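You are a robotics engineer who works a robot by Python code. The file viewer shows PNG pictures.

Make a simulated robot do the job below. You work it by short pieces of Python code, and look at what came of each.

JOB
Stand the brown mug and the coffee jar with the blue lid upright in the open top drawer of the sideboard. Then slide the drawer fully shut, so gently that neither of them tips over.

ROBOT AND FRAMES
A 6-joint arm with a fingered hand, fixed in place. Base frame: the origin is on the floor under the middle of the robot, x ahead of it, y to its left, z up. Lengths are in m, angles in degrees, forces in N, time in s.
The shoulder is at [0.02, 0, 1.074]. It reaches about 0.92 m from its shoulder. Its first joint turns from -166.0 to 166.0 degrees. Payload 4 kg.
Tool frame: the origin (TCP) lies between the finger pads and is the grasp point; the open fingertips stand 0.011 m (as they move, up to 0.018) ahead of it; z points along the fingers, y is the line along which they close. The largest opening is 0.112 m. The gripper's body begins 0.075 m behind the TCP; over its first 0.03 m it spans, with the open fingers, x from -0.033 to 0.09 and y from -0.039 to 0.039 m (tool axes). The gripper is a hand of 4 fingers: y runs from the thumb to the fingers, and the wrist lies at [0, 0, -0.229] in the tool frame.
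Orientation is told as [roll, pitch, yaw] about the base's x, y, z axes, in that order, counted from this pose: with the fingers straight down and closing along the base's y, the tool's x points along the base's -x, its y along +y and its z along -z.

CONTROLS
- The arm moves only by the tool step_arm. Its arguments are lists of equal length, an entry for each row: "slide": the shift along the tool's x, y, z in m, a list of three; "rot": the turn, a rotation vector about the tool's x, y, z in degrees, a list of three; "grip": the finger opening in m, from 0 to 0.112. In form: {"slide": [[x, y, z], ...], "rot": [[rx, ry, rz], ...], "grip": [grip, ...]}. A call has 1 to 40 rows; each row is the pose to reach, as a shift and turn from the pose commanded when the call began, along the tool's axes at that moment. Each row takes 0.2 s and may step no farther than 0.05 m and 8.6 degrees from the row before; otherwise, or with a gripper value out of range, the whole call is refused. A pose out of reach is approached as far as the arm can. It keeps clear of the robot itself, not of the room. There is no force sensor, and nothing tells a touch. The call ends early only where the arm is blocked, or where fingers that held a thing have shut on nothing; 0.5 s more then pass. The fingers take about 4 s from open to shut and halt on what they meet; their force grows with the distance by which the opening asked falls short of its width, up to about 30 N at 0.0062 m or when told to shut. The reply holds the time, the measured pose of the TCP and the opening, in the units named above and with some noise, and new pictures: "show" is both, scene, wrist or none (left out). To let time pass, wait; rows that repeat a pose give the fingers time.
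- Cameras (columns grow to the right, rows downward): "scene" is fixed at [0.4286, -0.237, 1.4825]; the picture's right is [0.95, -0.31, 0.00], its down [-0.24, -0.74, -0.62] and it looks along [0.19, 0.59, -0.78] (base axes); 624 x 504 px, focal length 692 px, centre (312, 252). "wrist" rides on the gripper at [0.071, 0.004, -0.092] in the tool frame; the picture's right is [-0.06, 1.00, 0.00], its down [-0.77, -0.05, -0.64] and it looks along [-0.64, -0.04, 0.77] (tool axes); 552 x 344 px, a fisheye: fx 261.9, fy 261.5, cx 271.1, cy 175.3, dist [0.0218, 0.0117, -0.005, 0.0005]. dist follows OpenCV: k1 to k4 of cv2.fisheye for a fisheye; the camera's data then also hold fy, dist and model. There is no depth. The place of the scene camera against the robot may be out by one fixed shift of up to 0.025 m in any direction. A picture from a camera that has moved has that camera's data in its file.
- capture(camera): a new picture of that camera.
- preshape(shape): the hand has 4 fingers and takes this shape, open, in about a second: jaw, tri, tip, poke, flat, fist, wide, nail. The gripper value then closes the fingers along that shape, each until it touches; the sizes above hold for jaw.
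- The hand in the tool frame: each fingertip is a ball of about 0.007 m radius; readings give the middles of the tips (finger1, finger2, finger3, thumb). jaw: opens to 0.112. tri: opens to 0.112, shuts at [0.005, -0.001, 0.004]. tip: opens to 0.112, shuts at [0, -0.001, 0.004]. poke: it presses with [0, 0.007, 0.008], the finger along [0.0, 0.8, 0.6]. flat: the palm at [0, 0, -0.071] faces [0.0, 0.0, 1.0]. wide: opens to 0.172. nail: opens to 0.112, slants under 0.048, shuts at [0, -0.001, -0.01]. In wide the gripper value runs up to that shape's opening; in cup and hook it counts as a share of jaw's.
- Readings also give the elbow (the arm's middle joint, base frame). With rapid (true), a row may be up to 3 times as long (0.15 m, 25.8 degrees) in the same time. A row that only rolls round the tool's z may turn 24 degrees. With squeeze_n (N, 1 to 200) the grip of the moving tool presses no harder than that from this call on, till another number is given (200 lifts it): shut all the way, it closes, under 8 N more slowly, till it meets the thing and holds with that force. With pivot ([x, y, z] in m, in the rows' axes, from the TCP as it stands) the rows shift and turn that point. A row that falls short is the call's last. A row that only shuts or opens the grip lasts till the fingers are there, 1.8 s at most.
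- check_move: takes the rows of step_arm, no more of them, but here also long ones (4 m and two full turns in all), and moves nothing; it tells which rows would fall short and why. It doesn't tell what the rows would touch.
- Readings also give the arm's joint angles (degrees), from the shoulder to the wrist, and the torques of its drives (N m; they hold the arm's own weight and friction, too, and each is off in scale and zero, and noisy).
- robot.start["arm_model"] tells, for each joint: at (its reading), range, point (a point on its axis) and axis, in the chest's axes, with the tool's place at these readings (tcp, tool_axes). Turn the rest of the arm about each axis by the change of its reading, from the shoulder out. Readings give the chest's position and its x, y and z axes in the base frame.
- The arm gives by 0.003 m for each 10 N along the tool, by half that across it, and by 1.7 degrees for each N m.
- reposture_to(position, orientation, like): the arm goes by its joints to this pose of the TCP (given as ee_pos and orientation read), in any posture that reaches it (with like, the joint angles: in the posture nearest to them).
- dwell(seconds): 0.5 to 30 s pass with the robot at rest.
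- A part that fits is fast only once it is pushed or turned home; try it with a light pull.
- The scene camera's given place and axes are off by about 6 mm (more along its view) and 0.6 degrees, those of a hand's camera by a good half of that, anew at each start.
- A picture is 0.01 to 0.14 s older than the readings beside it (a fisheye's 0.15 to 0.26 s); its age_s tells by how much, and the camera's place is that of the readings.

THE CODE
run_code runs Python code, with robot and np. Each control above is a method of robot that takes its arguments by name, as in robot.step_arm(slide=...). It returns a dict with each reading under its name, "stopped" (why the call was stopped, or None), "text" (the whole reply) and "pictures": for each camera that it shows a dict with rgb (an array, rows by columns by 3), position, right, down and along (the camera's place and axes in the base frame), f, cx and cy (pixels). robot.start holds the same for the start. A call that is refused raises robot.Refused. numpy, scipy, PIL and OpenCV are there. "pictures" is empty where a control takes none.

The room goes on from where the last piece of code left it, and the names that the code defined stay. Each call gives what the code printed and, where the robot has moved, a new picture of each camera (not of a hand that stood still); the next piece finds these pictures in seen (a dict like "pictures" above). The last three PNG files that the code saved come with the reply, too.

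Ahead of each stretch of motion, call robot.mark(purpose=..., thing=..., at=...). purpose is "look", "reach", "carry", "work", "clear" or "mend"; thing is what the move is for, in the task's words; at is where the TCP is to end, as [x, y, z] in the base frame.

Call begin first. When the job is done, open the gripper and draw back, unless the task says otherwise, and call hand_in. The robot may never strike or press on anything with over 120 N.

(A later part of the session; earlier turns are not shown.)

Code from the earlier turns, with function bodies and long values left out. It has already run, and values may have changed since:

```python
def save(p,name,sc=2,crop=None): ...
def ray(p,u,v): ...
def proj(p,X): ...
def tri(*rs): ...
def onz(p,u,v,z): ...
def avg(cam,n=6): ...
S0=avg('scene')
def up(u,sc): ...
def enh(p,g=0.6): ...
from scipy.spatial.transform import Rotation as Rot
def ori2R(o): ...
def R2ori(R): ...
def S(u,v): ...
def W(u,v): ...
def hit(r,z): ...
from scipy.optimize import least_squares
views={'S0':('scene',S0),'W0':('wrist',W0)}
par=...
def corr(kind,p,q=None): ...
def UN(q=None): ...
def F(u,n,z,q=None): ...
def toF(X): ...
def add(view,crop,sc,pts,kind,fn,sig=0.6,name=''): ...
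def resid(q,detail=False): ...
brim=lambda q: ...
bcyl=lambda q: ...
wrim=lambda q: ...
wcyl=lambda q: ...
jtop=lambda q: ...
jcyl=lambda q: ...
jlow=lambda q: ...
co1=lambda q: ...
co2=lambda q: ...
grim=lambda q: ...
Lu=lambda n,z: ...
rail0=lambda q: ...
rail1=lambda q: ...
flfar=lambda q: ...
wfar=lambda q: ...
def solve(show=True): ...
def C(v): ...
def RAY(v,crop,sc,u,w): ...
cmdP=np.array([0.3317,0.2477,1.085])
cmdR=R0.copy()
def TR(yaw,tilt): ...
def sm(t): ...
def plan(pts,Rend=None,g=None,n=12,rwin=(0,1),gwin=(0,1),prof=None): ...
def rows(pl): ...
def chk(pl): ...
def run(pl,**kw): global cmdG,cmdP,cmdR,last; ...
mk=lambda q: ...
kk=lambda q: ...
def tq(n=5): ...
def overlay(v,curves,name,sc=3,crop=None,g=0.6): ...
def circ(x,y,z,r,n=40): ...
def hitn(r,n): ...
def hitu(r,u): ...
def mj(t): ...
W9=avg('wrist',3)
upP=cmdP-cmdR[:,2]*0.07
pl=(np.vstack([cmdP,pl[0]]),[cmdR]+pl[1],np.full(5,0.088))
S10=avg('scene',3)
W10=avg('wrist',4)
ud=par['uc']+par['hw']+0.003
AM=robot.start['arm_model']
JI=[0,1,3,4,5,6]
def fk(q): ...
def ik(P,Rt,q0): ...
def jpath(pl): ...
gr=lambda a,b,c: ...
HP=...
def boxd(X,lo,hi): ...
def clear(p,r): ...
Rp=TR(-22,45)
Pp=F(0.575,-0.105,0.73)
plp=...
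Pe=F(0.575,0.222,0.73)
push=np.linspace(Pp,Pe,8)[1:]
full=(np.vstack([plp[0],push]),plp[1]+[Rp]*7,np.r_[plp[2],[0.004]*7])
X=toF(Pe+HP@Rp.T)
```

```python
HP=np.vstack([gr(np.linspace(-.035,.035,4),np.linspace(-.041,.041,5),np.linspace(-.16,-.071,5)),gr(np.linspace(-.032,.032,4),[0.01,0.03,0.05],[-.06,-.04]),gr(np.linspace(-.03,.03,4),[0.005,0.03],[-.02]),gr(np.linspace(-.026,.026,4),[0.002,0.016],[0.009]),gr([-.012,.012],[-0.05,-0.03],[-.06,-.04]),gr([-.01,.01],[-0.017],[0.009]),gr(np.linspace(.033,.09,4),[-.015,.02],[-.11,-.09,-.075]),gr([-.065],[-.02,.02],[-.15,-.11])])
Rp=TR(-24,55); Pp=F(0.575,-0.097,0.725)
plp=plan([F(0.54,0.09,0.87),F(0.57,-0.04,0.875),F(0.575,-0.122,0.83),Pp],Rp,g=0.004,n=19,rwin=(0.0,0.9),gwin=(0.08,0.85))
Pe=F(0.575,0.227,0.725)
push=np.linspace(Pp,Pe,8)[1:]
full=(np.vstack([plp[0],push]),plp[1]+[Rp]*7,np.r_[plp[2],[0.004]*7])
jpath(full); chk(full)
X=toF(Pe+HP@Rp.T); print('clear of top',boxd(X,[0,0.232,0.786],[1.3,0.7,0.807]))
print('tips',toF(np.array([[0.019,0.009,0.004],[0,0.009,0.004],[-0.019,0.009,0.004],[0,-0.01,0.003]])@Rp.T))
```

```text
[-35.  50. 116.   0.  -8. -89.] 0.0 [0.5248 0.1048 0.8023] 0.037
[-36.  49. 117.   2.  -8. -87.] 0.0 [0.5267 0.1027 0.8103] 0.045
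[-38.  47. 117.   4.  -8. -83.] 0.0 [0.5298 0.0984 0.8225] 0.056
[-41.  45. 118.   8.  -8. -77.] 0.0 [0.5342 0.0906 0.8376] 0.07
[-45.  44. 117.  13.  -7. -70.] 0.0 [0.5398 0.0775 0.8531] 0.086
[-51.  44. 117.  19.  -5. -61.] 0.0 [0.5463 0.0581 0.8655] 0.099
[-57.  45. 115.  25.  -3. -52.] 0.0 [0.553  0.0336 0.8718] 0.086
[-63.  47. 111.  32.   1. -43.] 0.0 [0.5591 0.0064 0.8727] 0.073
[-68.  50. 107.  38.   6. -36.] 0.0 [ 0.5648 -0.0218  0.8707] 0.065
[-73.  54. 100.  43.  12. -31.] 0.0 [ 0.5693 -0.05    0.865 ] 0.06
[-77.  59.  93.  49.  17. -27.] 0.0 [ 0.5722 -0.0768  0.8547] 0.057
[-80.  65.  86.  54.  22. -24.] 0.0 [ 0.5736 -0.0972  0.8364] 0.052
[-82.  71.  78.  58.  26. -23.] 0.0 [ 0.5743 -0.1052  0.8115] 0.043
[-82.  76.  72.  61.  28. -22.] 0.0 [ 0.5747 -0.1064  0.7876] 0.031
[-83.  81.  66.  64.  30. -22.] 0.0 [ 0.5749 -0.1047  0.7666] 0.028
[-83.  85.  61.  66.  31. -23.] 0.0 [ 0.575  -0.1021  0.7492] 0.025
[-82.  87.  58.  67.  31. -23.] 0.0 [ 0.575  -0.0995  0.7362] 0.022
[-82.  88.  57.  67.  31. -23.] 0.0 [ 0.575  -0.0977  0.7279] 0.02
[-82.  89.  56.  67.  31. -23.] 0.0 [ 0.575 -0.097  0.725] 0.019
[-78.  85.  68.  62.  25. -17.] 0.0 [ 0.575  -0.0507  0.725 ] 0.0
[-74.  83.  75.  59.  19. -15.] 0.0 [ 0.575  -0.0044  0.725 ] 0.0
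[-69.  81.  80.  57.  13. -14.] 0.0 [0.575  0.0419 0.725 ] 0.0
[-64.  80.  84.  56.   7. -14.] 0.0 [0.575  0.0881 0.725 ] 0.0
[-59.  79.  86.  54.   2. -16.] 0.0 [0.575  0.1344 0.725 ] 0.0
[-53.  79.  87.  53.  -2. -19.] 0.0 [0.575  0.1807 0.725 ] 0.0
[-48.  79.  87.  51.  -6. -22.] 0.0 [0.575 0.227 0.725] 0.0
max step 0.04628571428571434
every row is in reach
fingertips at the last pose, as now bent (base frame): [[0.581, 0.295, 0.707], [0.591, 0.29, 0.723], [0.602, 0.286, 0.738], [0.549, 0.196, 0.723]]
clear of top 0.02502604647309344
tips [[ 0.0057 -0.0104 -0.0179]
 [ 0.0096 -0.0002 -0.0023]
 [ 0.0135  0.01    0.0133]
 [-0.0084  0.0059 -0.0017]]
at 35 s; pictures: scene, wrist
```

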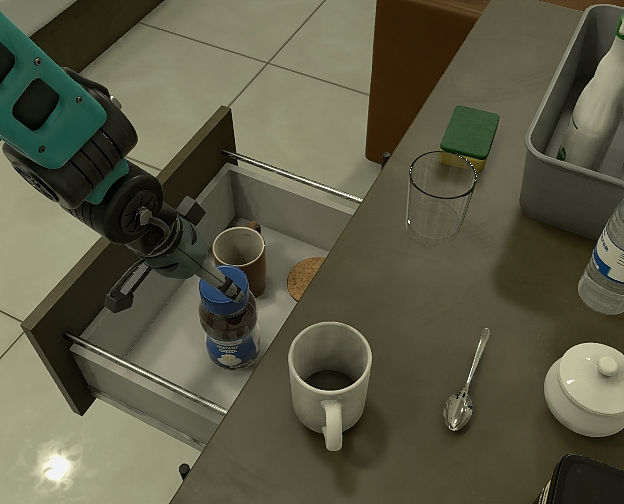

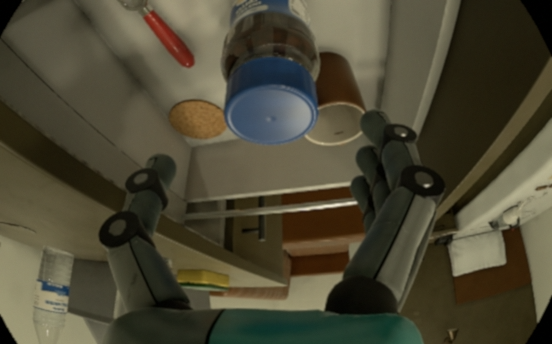

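```python
robot.mark(purpose='reach',thing='top drawer of the sideboard',at=Pp.tolist())
run(plp)
S11=avg('scene',3); W11=avg('wrist',4); views['S11']=('scene',S11); views['W11']=('wrist',W11)
def fr(d=0):
    u0,u1=par['uc']-par['hw'],par['uc']+par['hw']; n=par['n_fo']+d
    return [np.linspace(F(u0,n,par['z_ft']),F(u1,n,par['z_ft']),60),np.linspace(F(u0,n,par['z_fb']),F(u1,n,par['z_fb']),60),np.linspace(F(u1,n,par['z_fb']),F(u1,n,par['z_ft']),30),np.linspace(F(u0,n,par['z_fb']),F(u0,n,par['z_ft']),30),np.linspace(F(0.515,-0.096+d,0.666),F(0.682,-0.096+d,0.666),30)]
overlay('W11',fr(),'w1.png',2.5); save(enh(S11),'s1.png',3.5,(0,80,380,440))
```

```text
stopped None | cmd [0.3389 0.4745 0.725 ] [  0. -55. -24.]
time: 39.6
ee_pos: [0.3382, 0.4746, 0.7255]
orientation: [-0.3, -55.0, -23.6]
finger_gap: 0.0048
shape: jaw
fingertips: [[0.0185, 0.0086, 0.0041], [-0.0002, 0.0087, 0.0042], [-0.0191, 0.0077, 0.0037], [0.0, -0.0098, 0.0032]]
joint angles: [-82.1, 88.8, 0.0, 56.4, 66.5, 30.9, -23.3]
joint torques: [-0.26, -28.46, 0.43, -5.3, 1.09, -0.33, -0.01]
elbow: [0.0733, 0.385, 1.0437]
joints allow a turn about the tool's z of: [190.0, -150.0]
chest position: [0.0007, 0.0004, 1.0734]
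chest axes: [[1.0, 0.0, 0.0], [0.0, 1.0, 0.0], [0.0, 0.0, 1.0]]
at 40 s; pictures: scene, wrist, w1.png, s1.png
```

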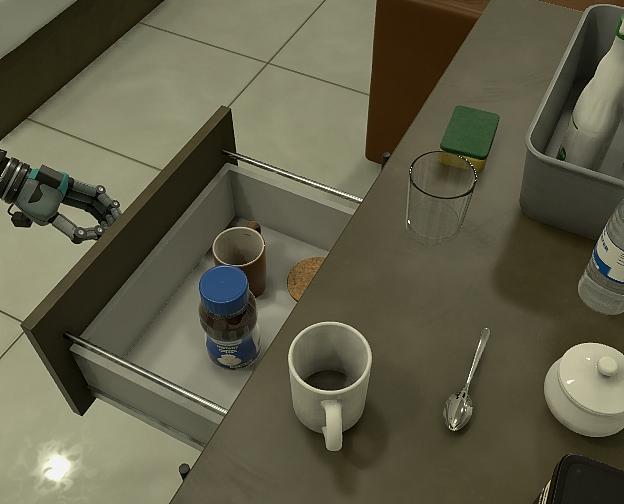

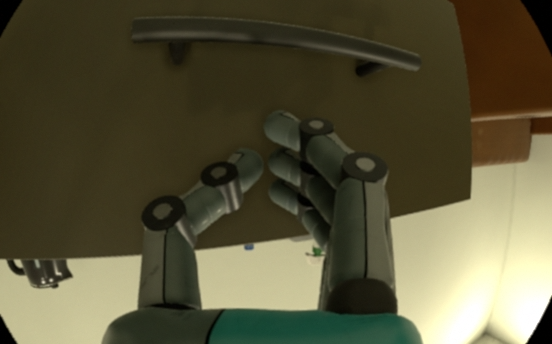

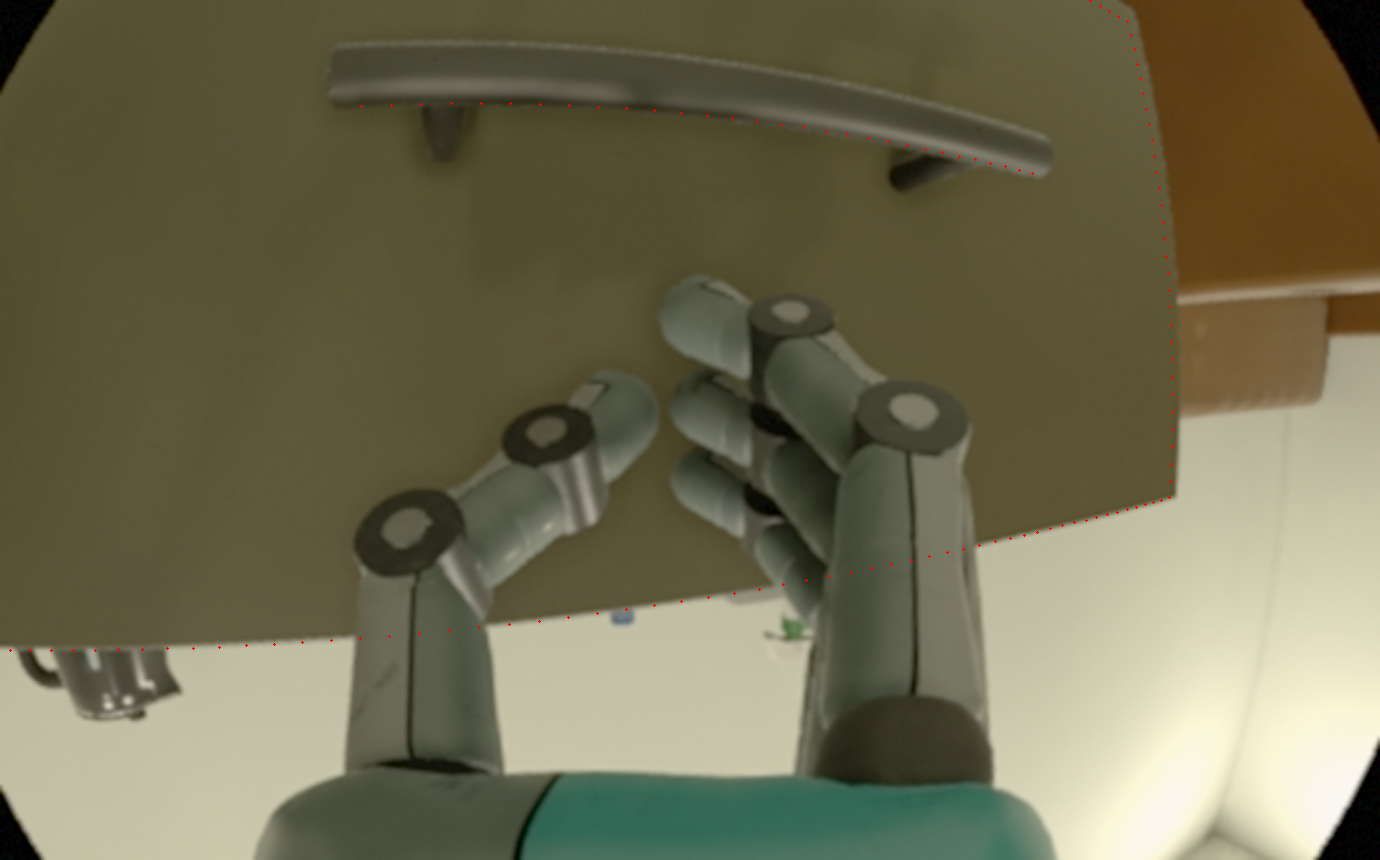

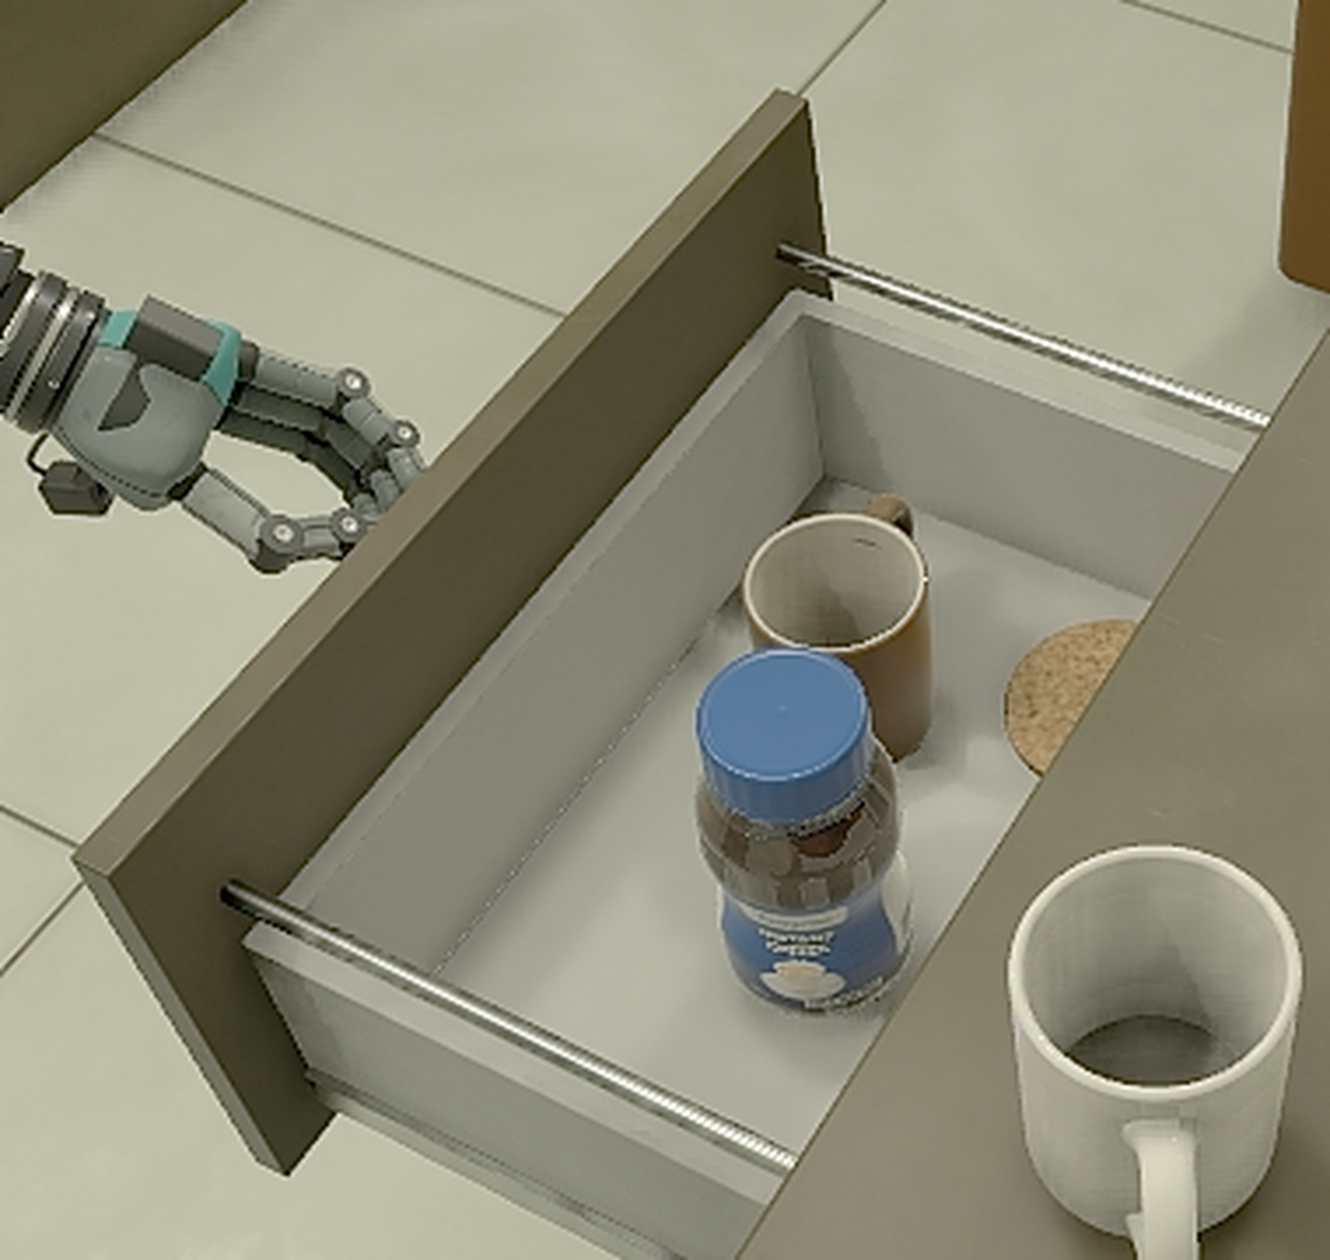

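```python
def trap(t,a=0.22):
    tt=np.linspace(0,1,1001); v=np.minimum(sm(tt/a),sm((1-tt)/a)); s=np.cumsum(v); return np.interp(t,tt,s/s[-1])
robot.mark(purpose='work',thing='top drawer of the sideboard',at=Pe.tolist())
run(plan([F(0.575,0.205,0.725)],n=40,prof=trap))
S12=avg('scene',3); W12=avg('wrist',4); views['S12']=('scene',S12); views['W12']=('wrist',W12)
print(toF(np.array(last['ee_pos'])))
overlay('W12',fr(0.205+0.074),'w1.png',2.5); overlay('S12',fr(0.205+0.074),'s1.png',3.5,(130,130,430,490))
```

```text
stopped None | cmd [0.552  0.2606 0.725 ] [  0. -55. -24.]
time: 47.8
ee_pos: [0.5515, 0.2619, 0.7257]
orientation: [-0.3, -55.0, -23.6]
finger_gap: 0.0048
shape: jaw
fingertips: [[0.0185, 0.0086, 0.0041], [-0.0002, 0.0087, 0.0042], [-0.0191, 0.0077, 0.0037], [0.0, -0.0098, 0.0032]]
joint angles: [-50.3, 79.1, 0.0, 87.0, 52.2, -4.6, -20.7]
joint torques: [1.57, -25.73, 0.48, -3.2, 1.89, 0.25, -0.08]
elbow: [0.2696, 0.3012, 1.1096]
joints allow a turn about the tool's z of: [190.0, -150.0]
chest position: [0.0007, 0.0005, 1.0734]
chest axes: [[1.0, 0.0, 0.0], [0.0, 1.0, -0.0001], [0.0, 0.0001, 1.0]]
[0.5755 0.2037 0.7257]
at 48 s; pictures: scene, wrist, w1.png, s1.png
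```

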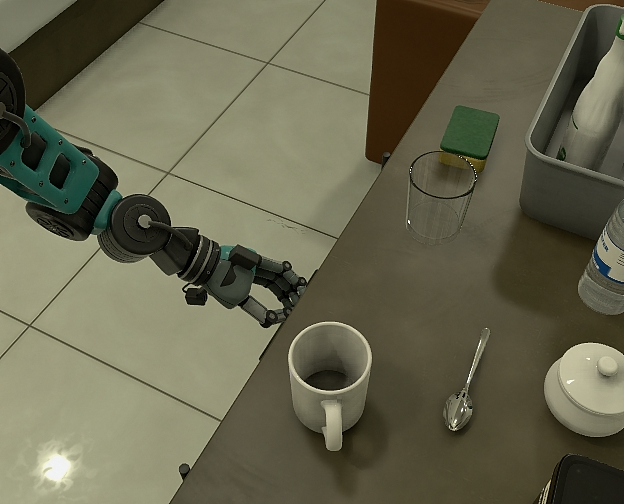

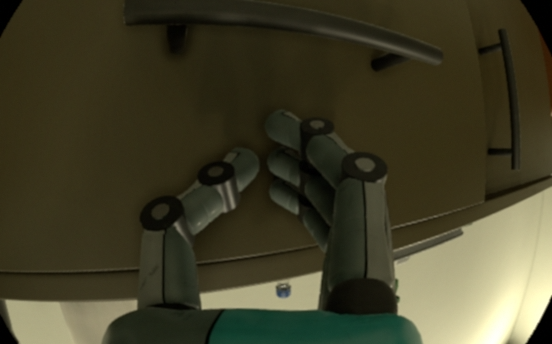

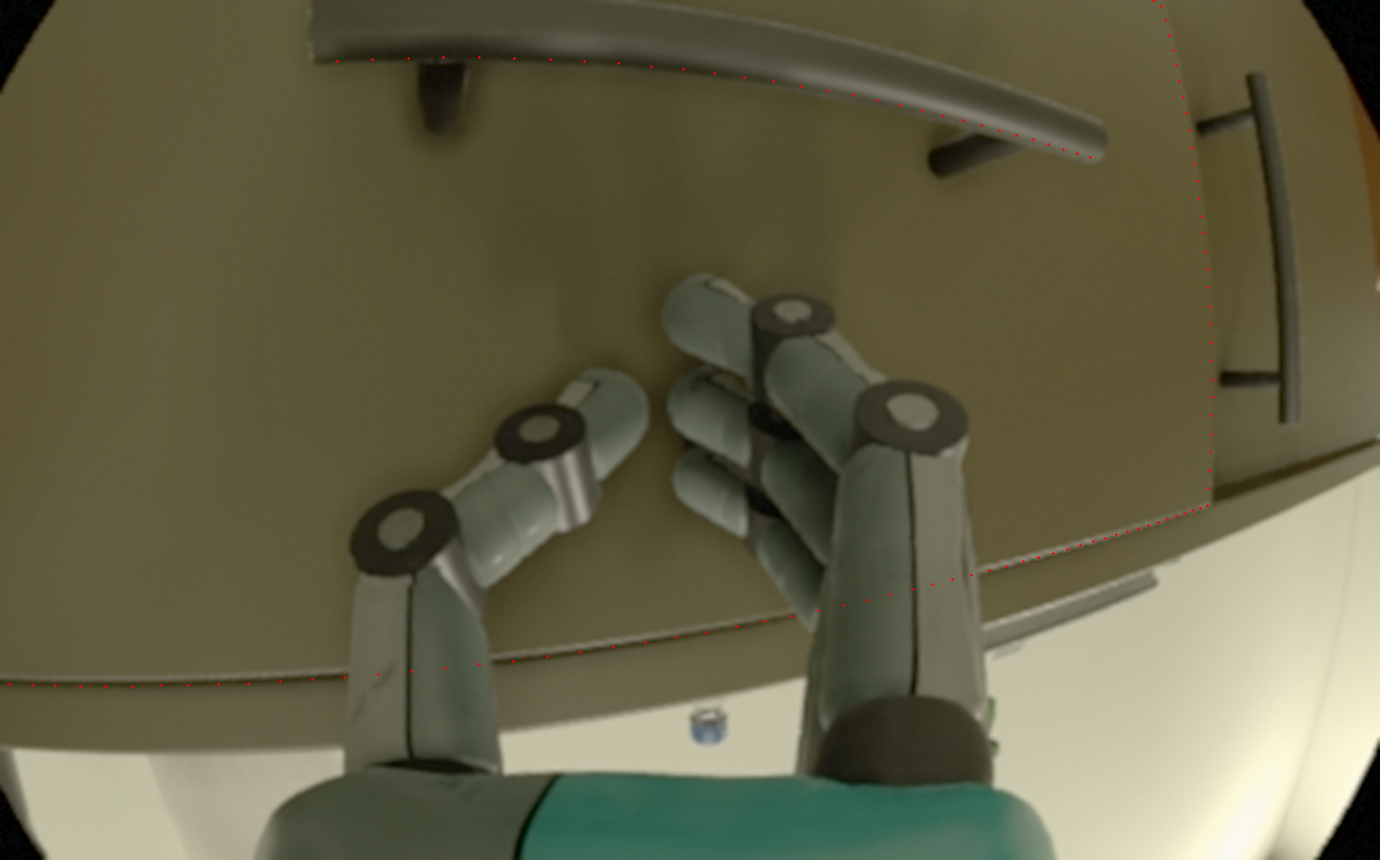

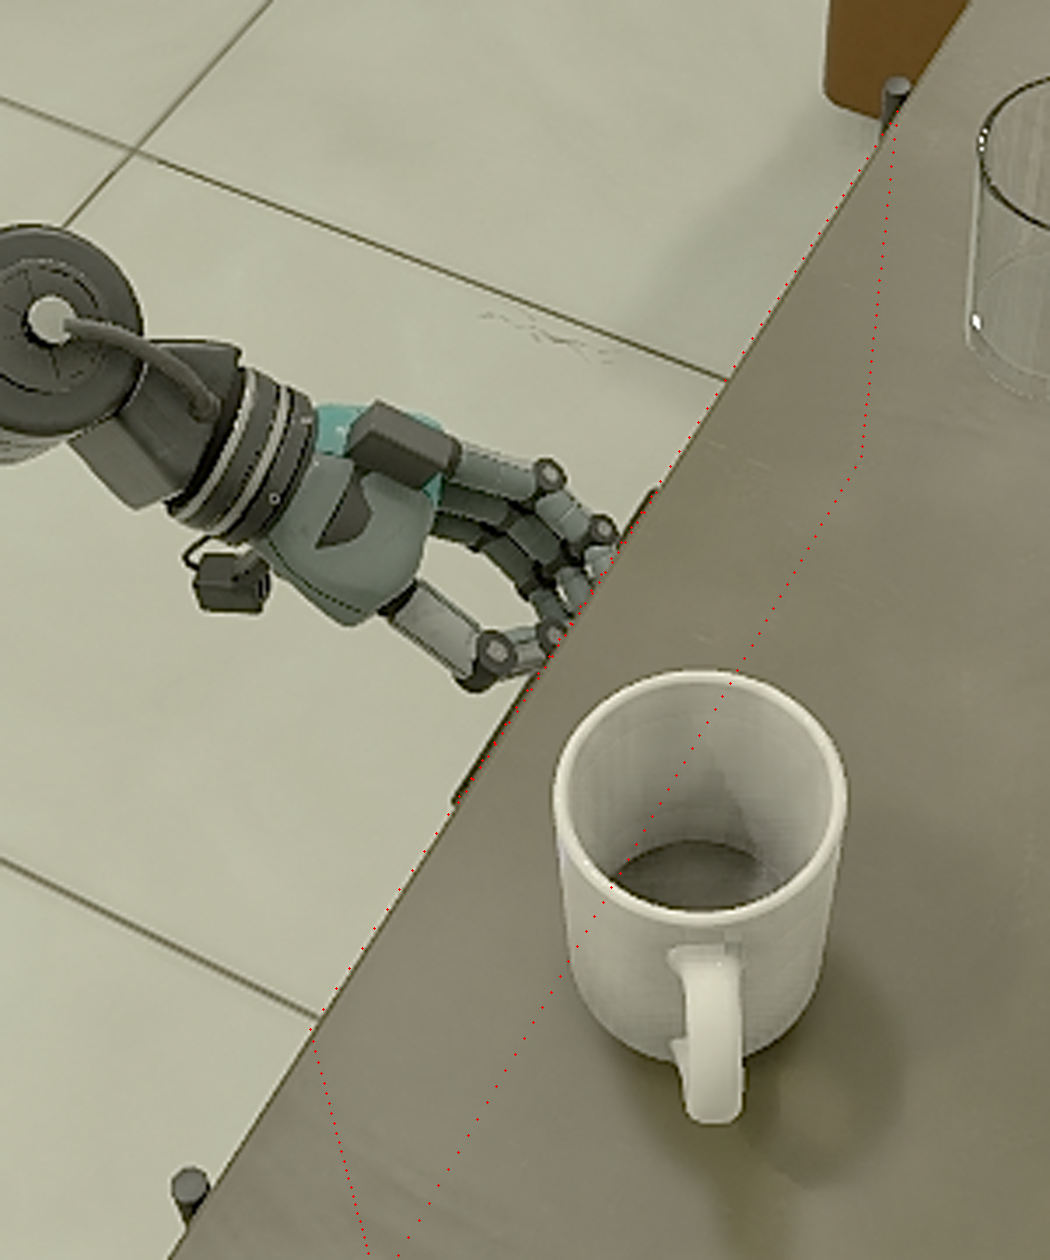

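```python
Pe=F(0.575,0.2295,0.725)
robot.mark(purpose='work',thing='top drawer of the sideboard',at=Pe.tolist())
run(plan([Pe],n=11))
S13=avg('scene',3); W13=avg('wrist',6); views['S13']=('scene',S13); views['W13']=('wrist',W13)
print(toF(np.array(last['ee_pos'])))
save(enh(W13,0.5),'w1.png',2.5); save(enh(W13,0.45),'w2.png',6,(400,0,552,250))
```

```text
stopped None | cmd [0.5693 0.2432 0.725 ] [  0. -55. -24.]
time: 50.0
ee_pos: [0.5638, 0.2493, 0.7245]
orientation: [-0.4, -55.0, -23.1]
finger_gap: 0.0055
shape: jaw
fingertips: [[0.0185, 0.0086, 0.0041], [-0.0002, 0.0087, 0.0042], [-0.0192, 0.0094, 0.0027], [0.0, -0.0098, 0.0032]]
joint angles: [-48.0, 79.1, 0.0, 87.2, 51.5, -6.6, -22.2]
joint torques: [5.87, -26.97, 0.38, -4.07, 4.46, 0.05, 0.13]
elbow: [0.2829, 0.287, 1.1139]
joints allow a turn about the tool's z of: [190.0, -150.0]
chest position: [0.0005, 0.0006, 1.0734]
chest axes: [[1.0, 0.0, 0.0002], [0.0, 1.0, -0.0002], [-0.0002, 0.0002, 1.0]]
[0.5754 0.2213 0.7245]
at 50 s; pictures: scene, wrist, w1.png, w2.png
```

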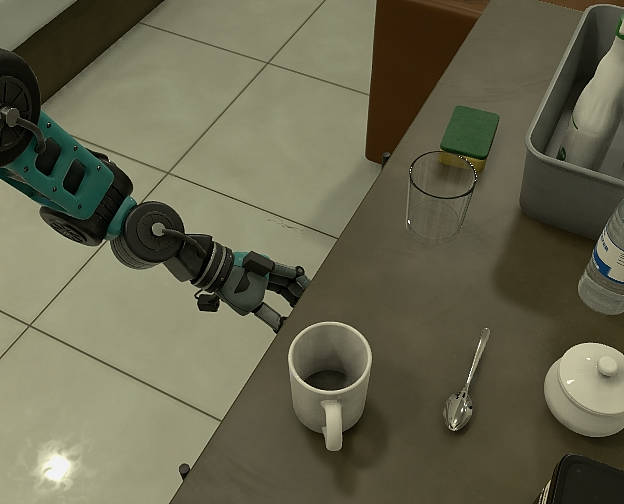

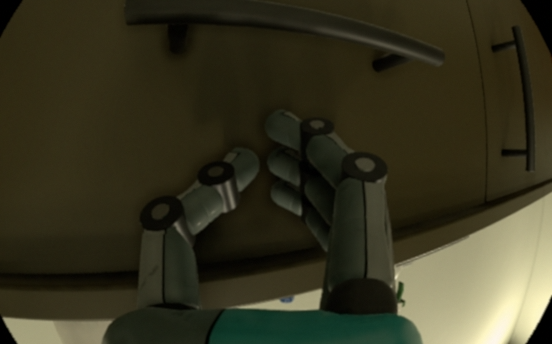

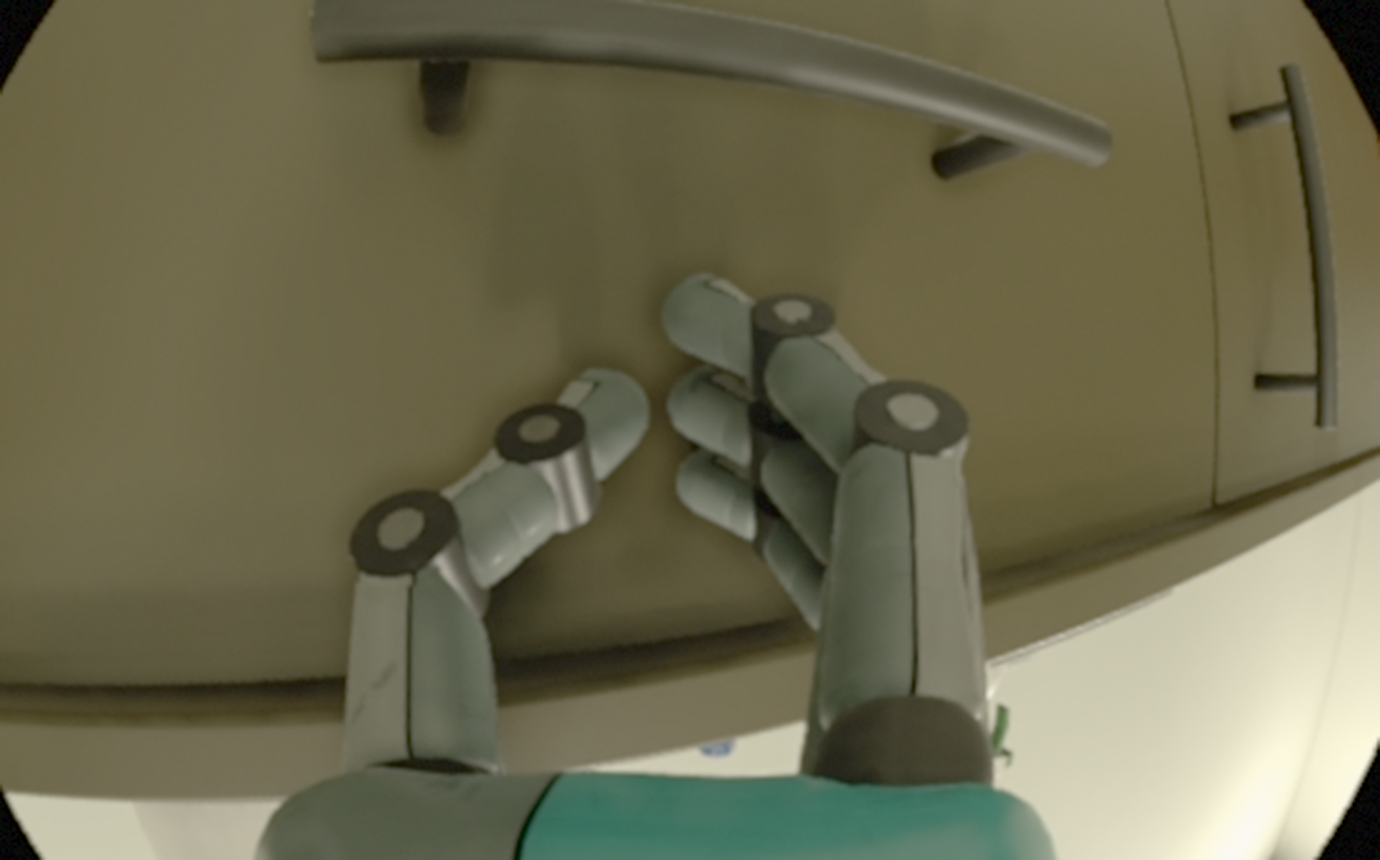

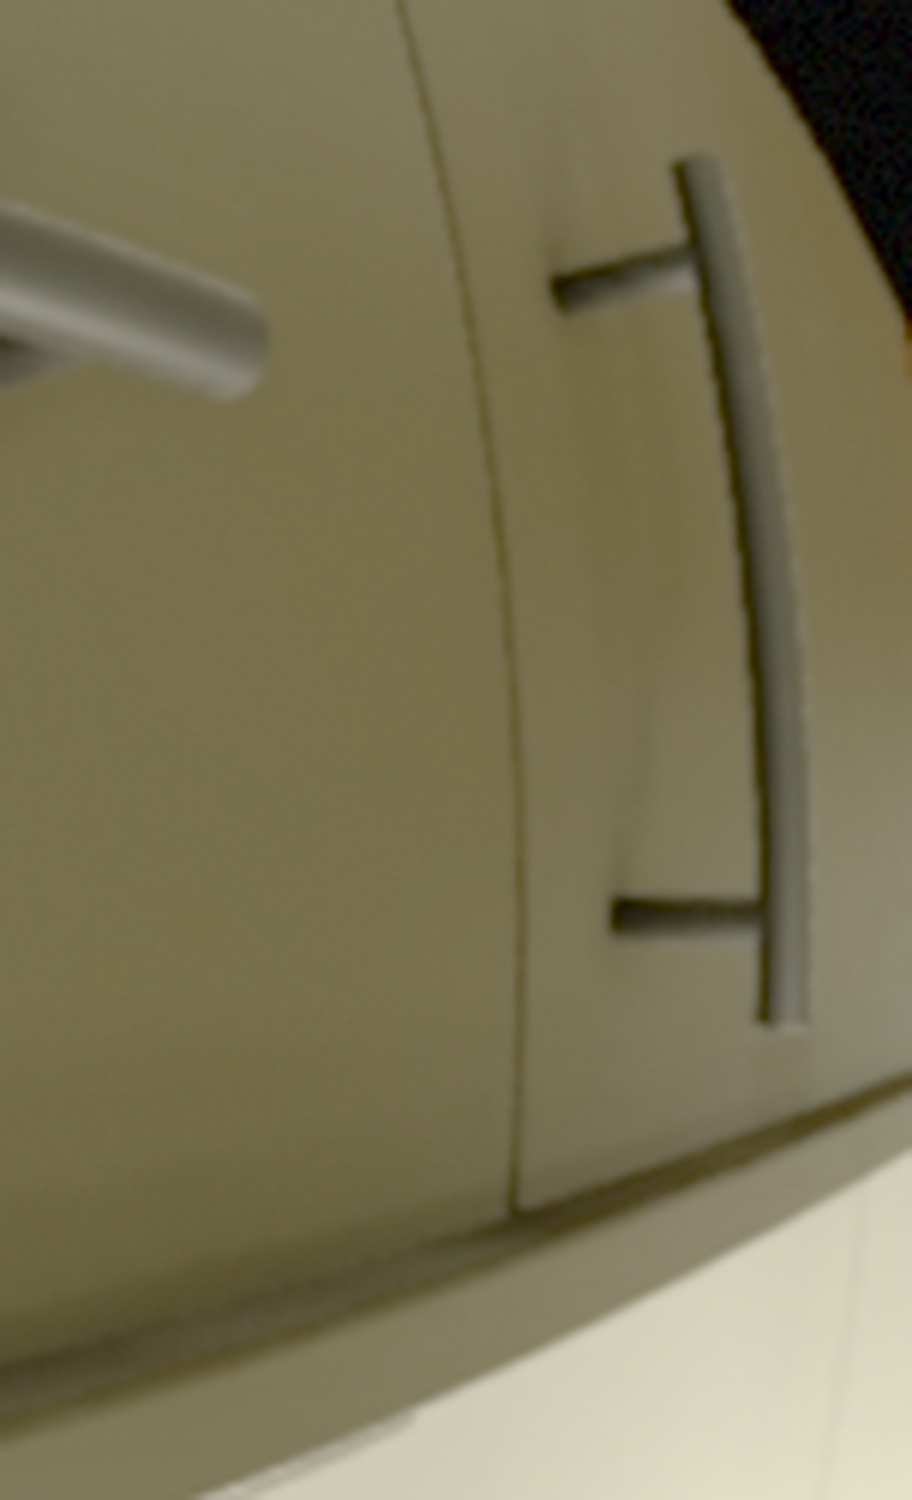

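```python
Pb=F(0.54,0.06,0.79)
robot.mark(purpose='clear',thing='top drawer of the sideboard',at=Pb.tolist())
run(plan([F(0.575,0.15,0.725),Pb],g=0.1,n=16,gwin=(0.2,0.9)))
S14=avg('scene',4); W14=avg('wrist',6); views['S14']=('scene',S14); views['W14']=('wrist',W14)
save(enh(W14,0.5),'w1.png',3); save(np.hstack([enh(S0)[:,260:],enh(S14)[:,260:]]),'s1.png',2)
```

```text
stopped None | cmd [0.4249 0.3386 0.79  ] [  0. -55. -24.]
time: 53.7
ee_pos: [0.4249, 0.3375, 0.7906]
orientation: [-0.2, -55.1, -23.8]
finger_gap: 0.0739
shape: jaw
fingertips: [[0.0178, 0.045, 0.0049], [-0.0001, 0.0444, 0.0056], [-0.0195, 0.0449, 0.0052], [0.0001, -0.0462, 0.0026]]
joint angles: [-68.4, 69.6, 0.0, 97.7, 56.0, 9.2, -9.2]
joint torques: [-0.09, -25.4, 0.53, -3.59, 1.35, -0.08, -0.16]
elbow: [0.1584, 0.3518, 1.1754]
joints allow a turn about the tool's z of: [180.0, -160.0]
chest position: [0.0007, 0.0004, 1.0734]
chest axes: [[1.0, 0.0, 0.0], [0.0, 1.0, 0.0], [0.0, 0.0, 1.0]]
at 54 s; pictures: scene, wrist, w1.png, s1.png
```

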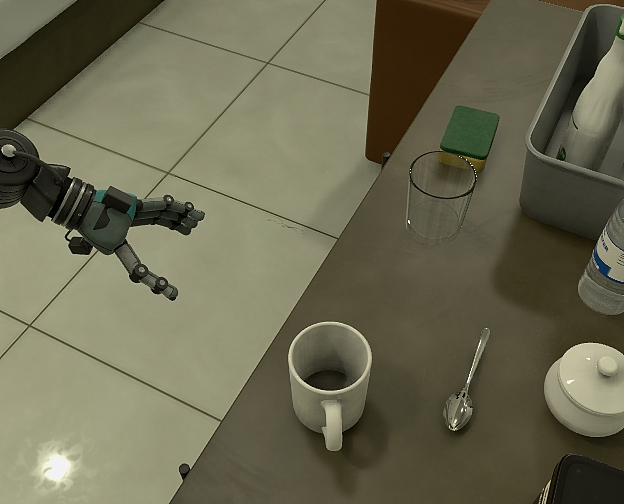

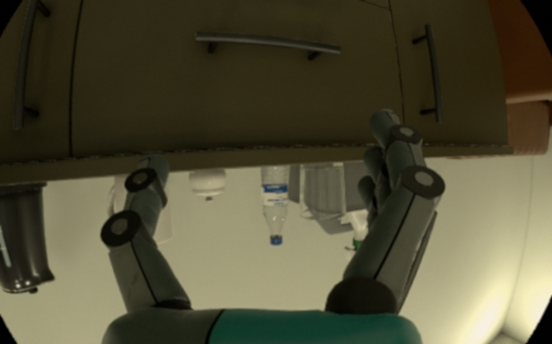

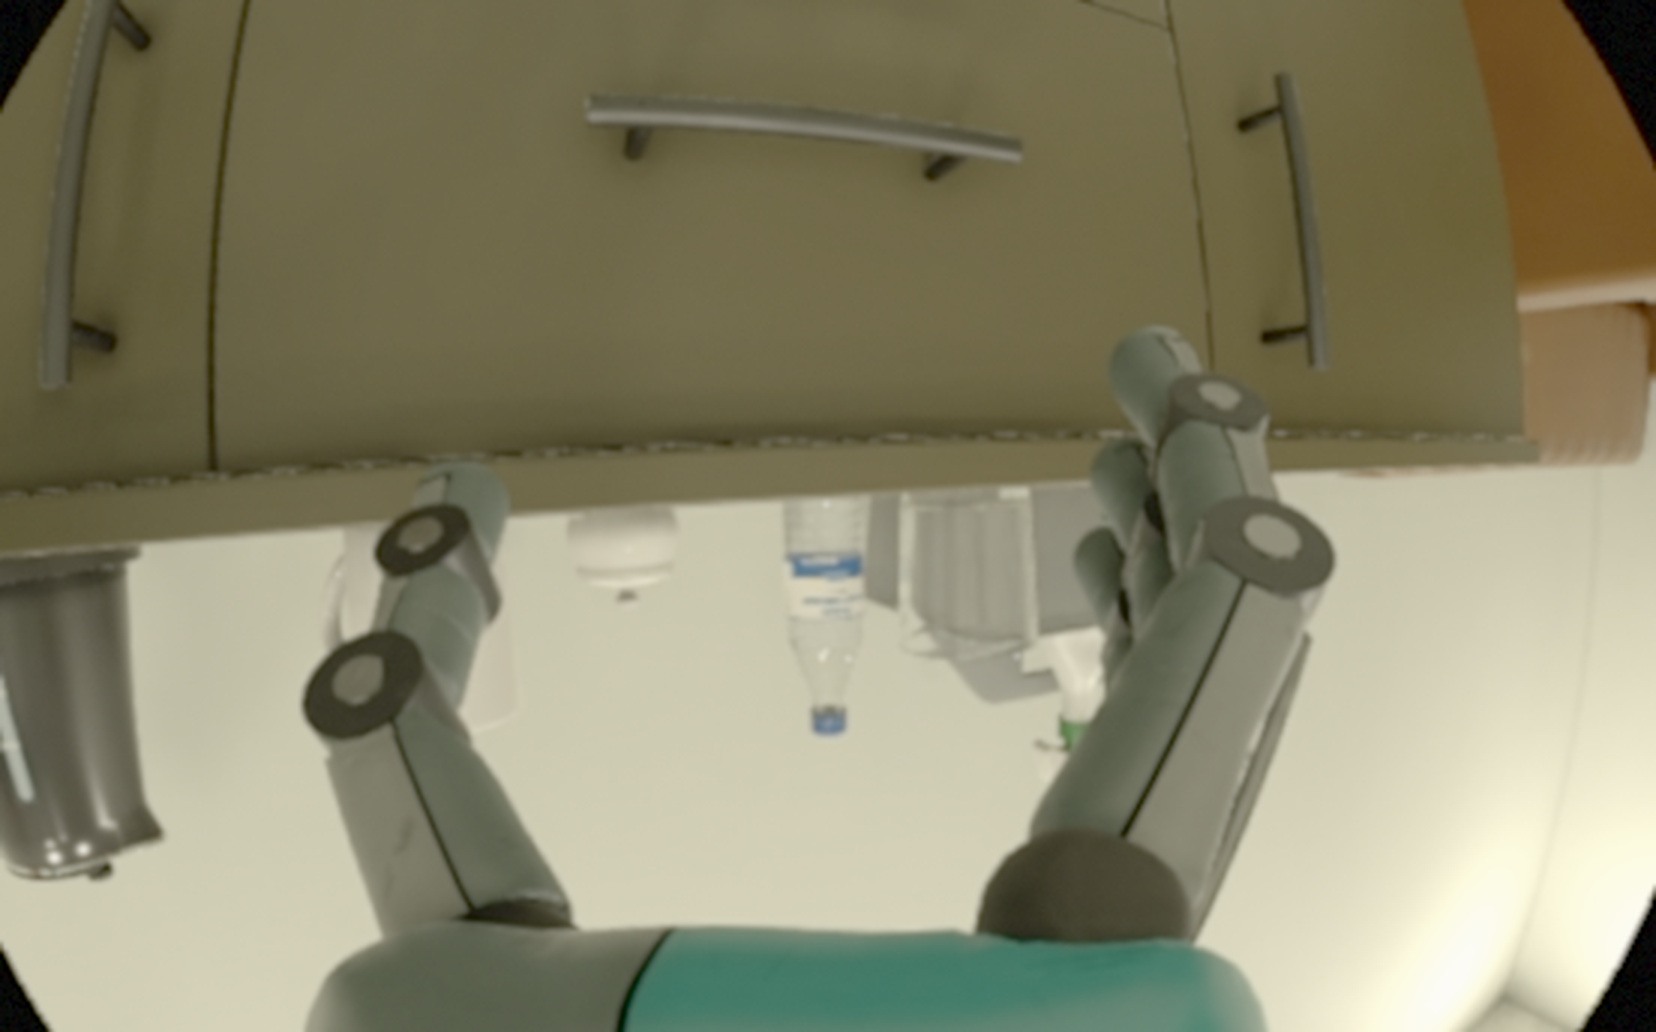

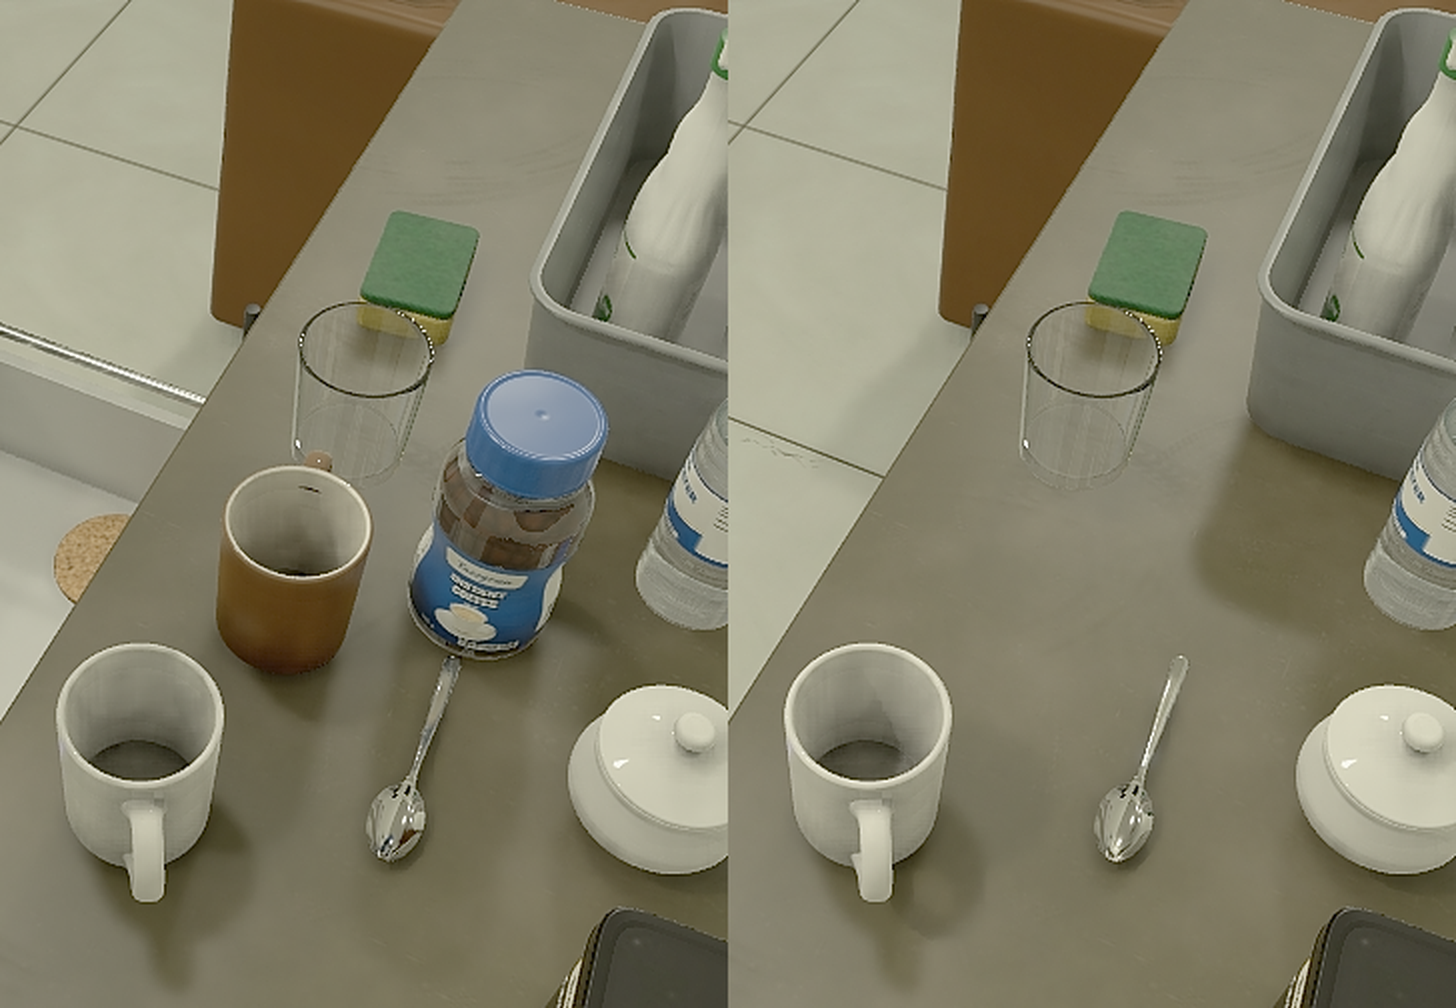

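Request:
hand_in()

```text
Handed in.
```

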